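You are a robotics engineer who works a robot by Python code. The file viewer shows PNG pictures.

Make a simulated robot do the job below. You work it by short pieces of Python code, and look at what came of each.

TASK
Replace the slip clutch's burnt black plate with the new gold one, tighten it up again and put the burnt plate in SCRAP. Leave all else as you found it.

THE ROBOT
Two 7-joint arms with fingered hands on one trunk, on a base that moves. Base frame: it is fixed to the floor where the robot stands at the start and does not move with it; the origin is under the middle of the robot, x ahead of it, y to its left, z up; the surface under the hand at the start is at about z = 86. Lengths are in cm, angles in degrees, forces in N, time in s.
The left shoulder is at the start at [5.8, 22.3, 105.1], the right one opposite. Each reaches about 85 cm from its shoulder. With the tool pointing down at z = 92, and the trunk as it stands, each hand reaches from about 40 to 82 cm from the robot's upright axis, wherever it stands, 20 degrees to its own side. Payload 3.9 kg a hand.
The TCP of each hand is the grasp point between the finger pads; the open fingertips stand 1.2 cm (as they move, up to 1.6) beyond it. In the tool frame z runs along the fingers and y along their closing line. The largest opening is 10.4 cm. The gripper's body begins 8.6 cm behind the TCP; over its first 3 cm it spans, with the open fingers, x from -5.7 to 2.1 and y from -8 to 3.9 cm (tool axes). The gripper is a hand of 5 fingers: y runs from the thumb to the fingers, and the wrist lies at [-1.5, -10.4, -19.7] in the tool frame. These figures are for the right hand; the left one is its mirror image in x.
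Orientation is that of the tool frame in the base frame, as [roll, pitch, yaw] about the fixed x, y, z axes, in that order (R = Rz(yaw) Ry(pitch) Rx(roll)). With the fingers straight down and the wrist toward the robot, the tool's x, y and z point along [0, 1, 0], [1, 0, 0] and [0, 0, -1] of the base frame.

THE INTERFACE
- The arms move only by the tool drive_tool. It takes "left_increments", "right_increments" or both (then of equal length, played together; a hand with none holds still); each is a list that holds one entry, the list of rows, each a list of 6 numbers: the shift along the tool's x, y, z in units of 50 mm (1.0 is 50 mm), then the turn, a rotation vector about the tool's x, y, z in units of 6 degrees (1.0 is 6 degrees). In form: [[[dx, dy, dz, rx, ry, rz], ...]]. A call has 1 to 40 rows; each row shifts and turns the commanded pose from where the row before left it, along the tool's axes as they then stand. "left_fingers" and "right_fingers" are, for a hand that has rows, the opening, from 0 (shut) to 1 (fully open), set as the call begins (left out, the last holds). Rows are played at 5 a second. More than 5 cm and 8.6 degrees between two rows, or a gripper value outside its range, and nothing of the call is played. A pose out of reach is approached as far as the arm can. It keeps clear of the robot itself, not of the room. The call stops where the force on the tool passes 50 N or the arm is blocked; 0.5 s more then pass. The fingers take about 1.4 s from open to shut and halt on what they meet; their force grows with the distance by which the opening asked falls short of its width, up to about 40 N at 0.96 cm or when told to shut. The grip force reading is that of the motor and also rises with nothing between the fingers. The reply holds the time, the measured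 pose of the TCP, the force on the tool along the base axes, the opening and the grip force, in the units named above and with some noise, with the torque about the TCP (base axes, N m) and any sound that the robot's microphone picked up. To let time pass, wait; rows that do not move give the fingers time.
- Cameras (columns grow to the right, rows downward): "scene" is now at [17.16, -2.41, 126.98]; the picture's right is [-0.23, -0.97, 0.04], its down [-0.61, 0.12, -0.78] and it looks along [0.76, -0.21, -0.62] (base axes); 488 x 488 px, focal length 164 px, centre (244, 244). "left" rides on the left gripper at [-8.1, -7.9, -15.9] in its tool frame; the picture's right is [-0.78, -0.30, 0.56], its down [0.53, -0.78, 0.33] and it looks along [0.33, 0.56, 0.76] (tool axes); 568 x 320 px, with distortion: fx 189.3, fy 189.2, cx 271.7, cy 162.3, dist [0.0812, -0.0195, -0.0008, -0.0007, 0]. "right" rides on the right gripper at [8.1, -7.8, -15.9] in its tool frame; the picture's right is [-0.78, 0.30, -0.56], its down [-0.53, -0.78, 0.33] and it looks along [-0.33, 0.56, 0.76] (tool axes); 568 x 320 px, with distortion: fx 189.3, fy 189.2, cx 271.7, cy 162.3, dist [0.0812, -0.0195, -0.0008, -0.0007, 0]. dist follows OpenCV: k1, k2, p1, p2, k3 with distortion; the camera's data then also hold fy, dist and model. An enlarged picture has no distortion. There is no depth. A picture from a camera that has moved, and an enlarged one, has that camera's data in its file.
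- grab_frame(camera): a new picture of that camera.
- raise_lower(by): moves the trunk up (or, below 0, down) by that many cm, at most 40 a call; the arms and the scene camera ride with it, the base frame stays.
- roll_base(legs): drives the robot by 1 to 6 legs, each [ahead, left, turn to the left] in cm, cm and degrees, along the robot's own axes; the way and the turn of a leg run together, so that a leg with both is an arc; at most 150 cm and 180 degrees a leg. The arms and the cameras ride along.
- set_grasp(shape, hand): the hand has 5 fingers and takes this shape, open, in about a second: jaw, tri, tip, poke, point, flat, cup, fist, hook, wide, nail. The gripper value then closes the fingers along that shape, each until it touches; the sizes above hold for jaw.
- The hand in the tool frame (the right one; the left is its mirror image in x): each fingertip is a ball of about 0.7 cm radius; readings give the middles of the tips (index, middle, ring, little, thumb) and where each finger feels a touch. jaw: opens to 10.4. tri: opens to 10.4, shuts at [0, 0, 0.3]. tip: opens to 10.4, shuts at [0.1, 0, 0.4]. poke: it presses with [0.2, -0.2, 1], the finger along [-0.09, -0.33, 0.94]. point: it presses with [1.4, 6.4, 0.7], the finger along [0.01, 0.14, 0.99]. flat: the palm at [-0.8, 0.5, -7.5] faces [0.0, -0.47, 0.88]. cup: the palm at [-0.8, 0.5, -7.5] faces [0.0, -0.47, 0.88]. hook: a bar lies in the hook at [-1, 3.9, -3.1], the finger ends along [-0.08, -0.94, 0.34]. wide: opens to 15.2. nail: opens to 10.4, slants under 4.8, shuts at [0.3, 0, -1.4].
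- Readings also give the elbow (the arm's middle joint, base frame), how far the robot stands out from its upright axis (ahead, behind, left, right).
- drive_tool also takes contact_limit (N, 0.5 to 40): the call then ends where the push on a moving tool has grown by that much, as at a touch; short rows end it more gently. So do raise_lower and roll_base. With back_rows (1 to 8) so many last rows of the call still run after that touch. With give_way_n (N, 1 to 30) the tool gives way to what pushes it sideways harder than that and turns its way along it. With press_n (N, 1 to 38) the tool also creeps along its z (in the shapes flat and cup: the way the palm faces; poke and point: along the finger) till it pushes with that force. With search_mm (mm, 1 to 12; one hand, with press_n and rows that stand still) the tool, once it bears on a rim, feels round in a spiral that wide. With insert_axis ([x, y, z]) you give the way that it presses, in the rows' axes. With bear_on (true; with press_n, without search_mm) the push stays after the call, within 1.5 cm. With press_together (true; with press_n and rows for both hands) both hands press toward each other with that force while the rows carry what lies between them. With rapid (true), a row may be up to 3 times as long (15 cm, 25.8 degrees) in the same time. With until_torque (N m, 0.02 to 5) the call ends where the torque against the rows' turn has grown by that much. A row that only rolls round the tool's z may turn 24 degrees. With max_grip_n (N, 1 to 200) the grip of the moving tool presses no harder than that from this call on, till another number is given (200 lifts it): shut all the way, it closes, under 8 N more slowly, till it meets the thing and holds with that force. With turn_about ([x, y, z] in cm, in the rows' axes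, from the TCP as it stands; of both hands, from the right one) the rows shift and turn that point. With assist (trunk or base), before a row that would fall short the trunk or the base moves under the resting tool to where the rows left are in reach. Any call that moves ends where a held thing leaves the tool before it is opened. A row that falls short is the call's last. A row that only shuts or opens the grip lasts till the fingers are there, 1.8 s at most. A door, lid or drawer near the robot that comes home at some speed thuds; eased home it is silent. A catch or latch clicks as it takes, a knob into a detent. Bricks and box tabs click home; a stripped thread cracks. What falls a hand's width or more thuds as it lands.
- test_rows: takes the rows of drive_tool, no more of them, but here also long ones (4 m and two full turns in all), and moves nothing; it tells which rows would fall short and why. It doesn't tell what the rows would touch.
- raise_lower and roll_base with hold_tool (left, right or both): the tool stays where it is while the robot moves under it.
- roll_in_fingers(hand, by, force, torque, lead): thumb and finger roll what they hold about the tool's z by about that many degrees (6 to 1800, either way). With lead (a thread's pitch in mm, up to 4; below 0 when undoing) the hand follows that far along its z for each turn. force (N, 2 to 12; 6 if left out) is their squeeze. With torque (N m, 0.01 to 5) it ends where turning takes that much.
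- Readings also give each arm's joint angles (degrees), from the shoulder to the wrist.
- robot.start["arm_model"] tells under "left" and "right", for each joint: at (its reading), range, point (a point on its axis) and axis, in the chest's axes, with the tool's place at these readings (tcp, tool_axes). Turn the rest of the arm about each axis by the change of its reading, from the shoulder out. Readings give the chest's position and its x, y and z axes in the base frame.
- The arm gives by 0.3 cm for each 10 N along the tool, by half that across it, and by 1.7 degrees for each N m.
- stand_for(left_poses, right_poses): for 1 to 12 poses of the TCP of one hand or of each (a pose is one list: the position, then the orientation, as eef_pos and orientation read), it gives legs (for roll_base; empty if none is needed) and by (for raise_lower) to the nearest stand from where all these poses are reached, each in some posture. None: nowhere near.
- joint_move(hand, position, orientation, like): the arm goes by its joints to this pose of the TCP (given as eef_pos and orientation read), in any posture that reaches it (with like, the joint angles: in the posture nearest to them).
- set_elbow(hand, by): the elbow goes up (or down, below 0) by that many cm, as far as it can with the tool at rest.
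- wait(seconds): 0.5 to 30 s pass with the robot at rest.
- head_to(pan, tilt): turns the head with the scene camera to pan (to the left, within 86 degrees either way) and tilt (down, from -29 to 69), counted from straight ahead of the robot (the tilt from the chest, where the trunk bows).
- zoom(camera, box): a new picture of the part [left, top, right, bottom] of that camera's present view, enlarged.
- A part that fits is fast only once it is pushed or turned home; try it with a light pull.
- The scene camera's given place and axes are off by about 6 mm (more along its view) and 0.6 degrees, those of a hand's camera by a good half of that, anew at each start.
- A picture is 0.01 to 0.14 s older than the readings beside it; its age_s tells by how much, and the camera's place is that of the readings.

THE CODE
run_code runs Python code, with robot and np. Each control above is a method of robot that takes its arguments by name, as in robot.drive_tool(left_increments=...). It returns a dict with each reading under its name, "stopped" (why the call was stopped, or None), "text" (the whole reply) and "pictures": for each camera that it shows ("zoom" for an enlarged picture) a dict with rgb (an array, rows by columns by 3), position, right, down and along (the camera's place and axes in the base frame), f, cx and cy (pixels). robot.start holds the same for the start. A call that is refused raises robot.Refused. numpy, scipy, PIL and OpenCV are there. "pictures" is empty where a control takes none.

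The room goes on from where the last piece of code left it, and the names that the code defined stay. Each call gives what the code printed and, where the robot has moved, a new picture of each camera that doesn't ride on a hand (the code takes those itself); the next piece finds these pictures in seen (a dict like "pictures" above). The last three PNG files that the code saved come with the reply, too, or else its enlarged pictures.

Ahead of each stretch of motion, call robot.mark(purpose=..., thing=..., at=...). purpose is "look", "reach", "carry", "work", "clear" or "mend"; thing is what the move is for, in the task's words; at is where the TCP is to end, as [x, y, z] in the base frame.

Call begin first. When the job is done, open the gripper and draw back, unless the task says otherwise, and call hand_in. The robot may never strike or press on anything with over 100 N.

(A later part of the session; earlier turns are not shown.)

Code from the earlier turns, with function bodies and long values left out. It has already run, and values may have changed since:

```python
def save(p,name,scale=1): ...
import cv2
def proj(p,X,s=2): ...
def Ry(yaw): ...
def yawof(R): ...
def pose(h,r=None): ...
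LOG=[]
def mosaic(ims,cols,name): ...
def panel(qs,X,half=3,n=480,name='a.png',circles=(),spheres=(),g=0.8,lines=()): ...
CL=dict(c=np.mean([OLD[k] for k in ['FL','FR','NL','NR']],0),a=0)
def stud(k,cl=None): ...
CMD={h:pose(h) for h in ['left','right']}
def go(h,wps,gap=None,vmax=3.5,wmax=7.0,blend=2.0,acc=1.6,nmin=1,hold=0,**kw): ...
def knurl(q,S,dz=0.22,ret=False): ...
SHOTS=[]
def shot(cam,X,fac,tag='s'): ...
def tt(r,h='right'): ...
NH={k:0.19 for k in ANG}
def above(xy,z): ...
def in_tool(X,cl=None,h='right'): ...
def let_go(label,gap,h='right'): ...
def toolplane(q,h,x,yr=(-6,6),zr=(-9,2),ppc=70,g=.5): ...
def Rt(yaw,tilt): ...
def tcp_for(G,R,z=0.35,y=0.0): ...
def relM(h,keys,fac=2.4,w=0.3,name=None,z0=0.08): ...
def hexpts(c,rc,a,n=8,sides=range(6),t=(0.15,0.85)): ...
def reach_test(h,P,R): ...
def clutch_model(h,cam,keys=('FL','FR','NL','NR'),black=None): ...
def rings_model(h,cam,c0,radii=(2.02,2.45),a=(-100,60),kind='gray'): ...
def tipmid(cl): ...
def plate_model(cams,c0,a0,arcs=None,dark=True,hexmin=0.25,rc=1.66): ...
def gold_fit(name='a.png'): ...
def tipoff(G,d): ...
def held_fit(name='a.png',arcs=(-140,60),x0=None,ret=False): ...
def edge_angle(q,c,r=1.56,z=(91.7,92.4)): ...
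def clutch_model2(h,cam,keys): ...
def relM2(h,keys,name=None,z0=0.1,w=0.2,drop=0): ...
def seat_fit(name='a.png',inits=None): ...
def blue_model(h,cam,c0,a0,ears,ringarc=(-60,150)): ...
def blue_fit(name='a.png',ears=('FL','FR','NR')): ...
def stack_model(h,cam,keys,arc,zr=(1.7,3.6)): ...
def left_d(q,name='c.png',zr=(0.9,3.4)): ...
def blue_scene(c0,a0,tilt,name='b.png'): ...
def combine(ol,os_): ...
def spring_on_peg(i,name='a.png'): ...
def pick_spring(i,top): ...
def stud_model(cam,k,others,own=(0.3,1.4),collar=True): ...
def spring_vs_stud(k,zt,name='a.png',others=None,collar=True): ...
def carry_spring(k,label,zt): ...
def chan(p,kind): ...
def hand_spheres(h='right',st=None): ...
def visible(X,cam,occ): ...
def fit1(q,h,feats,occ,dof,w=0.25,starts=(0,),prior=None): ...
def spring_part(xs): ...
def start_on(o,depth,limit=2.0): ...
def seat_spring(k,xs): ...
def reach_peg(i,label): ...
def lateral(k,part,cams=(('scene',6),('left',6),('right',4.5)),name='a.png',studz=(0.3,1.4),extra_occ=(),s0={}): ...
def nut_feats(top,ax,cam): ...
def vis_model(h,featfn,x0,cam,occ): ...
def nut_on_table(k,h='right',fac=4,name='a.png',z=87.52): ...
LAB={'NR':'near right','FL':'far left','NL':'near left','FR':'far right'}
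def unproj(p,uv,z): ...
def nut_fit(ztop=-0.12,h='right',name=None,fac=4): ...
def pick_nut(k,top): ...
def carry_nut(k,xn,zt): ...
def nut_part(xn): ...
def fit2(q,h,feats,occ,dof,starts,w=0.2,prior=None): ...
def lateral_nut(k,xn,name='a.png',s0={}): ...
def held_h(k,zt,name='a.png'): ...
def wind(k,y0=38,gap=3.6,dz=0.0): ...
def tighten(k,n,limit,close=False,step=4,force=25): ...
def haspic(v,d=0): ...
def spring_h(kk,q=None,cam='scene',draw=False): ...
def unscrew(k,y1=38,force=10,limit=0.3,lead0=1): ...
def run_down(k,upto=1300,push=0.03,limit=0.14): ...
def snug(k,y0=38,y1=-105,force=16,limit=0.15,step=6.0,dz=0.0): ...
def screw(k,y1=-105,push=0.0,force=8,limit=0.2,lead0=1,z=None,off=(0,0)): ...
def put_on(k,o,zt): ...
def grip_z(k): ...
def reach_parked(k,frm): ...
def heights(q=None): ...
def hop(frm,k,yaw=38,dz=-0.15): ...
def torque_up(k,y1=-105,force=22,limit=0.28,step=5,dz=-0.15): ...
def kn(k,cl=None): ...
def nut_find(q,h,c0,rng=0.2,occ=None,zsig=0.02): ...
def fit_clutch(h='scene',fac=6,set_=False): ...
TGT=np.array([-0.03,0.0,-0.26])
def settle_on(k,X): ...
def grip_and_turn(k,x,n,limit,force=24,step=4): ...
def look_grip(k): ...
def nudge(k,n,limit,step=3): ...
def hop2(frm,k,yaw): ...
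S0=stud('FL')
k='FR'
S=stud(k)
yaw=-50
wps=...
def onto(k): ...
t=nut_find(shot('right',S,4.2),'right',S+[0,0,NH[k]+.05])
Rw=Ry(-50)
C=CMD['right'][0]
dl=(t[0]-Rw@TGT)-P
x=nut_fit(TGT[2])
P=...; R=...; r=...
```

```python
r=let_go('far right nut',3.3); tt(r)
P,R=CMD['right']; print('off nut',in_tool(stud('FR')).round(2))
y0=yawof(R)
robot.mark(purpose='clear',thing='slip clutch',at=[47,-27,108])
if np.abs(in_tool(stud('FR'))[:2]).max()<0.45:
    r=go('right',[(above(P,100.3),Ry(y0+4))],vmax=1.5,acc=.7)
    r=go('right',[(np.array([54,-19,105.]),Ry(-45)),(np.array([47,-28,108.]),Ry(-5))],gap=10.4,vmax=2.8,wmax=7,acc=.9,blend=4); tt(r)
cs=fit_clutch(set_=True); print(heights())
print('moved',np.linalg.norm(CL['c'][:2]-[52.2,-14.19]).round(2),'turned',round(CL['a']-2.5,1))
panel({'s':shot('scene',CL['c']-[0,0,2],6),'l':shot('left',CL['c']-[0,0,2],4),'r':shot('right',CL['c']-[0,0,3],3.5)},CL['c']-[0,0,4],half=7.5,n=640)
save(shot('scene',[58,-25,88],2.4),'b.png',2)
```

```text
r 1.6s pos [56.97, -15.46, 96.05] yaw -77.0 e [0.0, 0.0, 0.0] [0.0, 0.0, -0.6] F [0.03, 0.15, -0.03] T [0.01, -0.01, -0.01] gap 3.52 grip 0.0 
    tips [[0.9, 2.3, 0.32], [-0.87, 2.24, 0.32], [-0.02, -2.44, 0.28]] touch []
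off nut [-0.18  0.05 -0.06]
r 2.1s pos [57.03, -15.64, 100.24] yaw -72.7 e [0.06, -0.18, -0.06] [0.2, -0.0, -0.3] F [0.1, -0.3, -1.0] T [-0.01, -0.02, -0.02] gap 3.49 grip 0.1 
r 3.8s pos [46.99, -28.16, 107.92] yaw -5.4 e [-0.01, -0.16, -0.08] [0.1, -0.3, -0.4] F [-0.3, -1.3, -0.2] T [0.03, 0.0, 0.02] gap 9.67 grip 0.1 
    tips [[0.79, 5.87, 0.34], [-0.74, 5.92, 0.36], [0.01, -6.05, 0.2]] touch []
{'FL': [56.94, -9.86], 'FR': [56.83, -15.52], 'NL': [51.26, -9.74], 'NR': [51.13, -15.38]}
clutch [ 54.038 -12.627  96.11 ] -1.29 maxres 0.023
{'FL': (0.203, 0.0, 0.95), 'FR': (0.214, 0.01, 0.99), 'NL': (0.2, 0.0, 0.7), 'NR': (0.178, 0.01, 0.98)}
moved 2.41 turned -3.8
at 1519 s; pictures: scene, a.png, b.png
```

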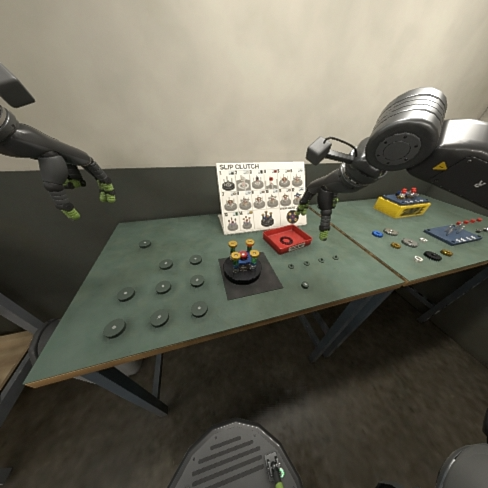

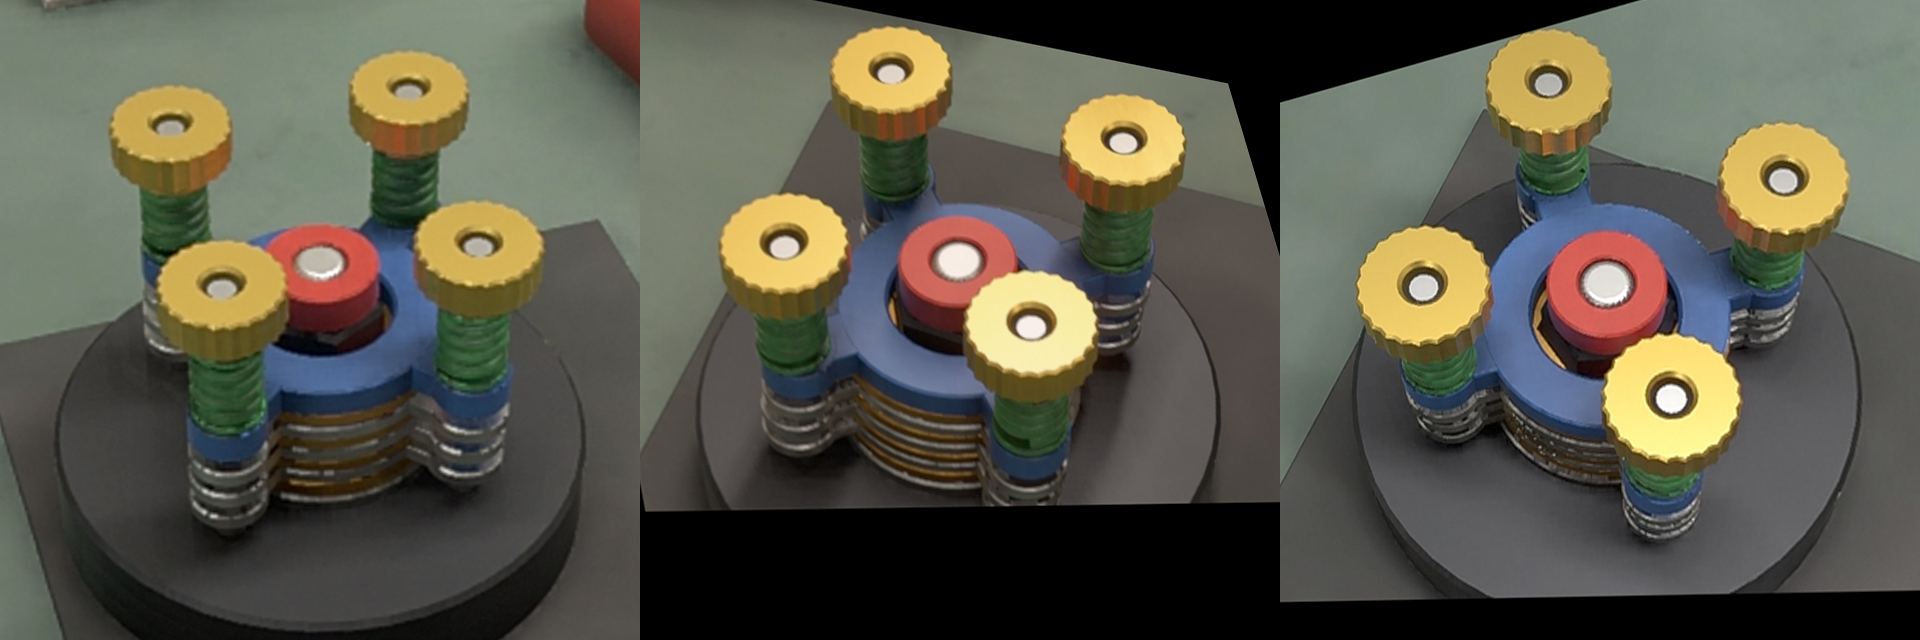

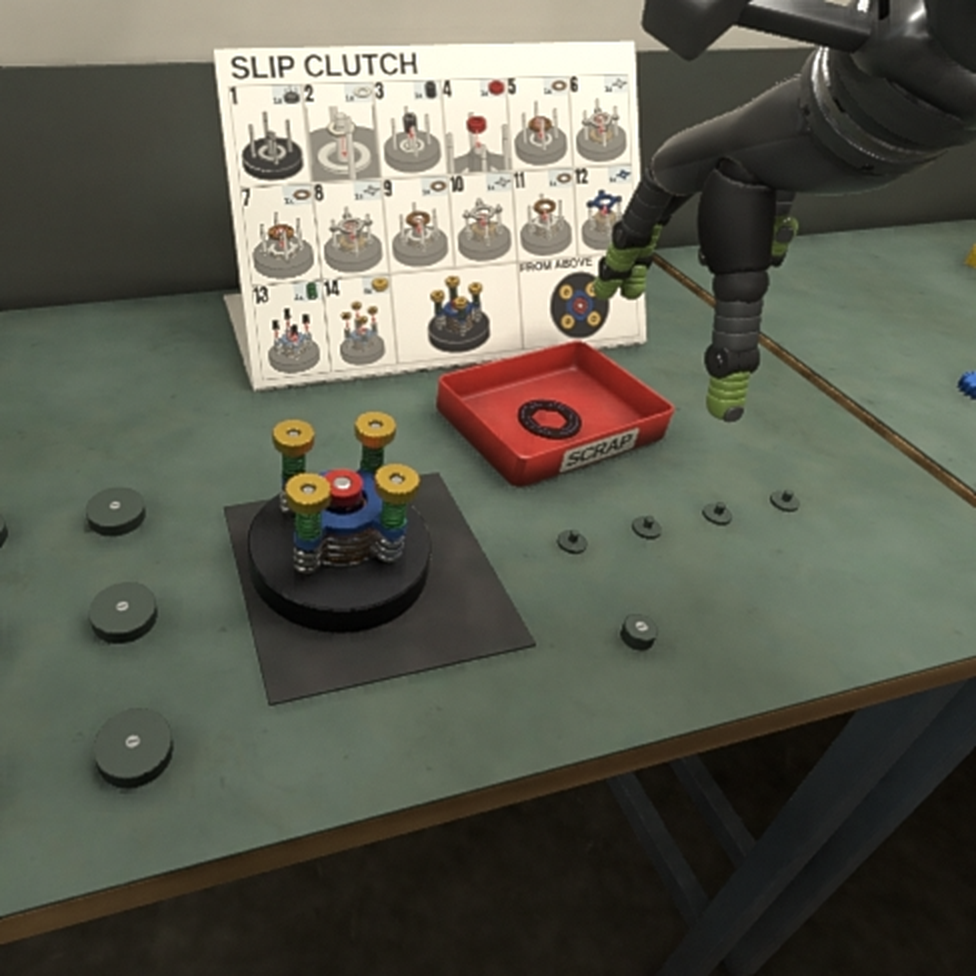

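```python
for kk in ('FL','FR','NL','NR'):
    out=[]
    for h in ('right','left'):
        q=shot(h,stud(kk),6)
        try:
            t=nut_find(q,h,stud(kk)+[0,0,.2],rng=.25,occ=[]); out.append((h,knurl(q,t[0],dz=0.0),round(t[1],2)))
        except Exception as e: out.append((h,str(e)[:30]))
    print(kk,out)
p0=robot.start['pictures']['scene']; p1=robot.grab_frame(camera='scene')['pictures']['scene']
ims=[]
for p_ in (p0,p1):
    j,i=np.meshgrid(np.linspace(55,-125,1300),np.linspace(95,30,470)); X=np.stack([i,j,0*i+86.1],-1); uv=(proj(p_,X,1)-.5).astype(np.float32)
    ims.append(cv2.remap(p_['rgb'],uv[...,0],uv[...,1],cv2.INTER_CUBIC))
mosaic(ims,1,'a.png')
```

```text
FL [('right', (5.2, 0.77, 168), np.float64(0.78)), ('left', (5.3, 0.75, 169), np.float64(0.7))]
FR [('right', (10.2, 0.76, 169), np.float64(0.76)), ('left', (10.1, 0.76, 169), np.float64(0.7))]
NL [('right', (11.0, 0.77, 168), np.float64(0.7)), ('left', (11.5, 0.74, 103), np.float64(0.48))]
NR [('right', (5.5, 0.75, 125), np.float64(0.64)), ('left', (5.3, 0.72, 168), np.float64(0.72))]
at 1541 s; pictures: a.png
```

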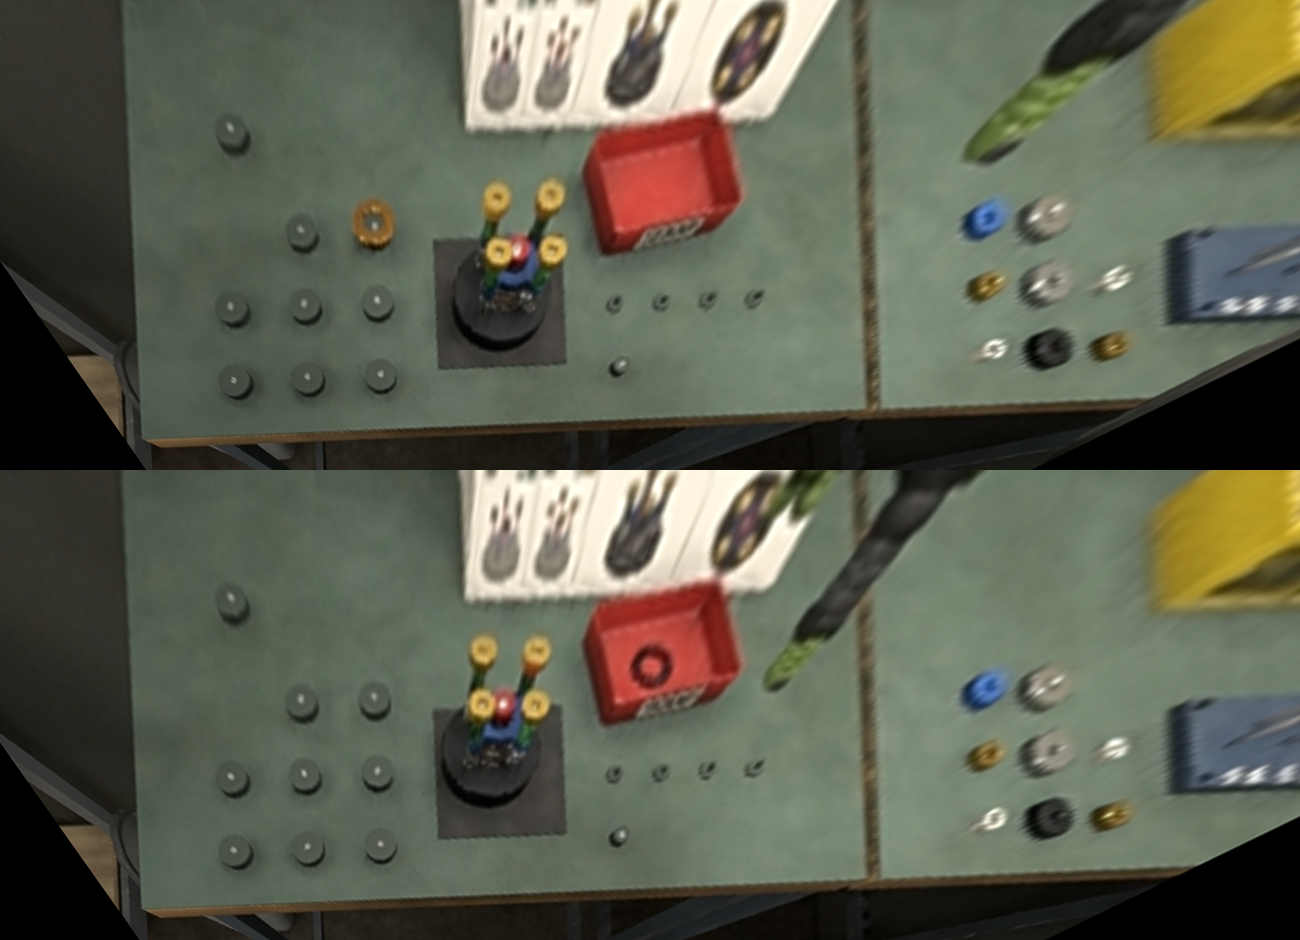

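Request:
hand_in()

```text
Handed in.
```

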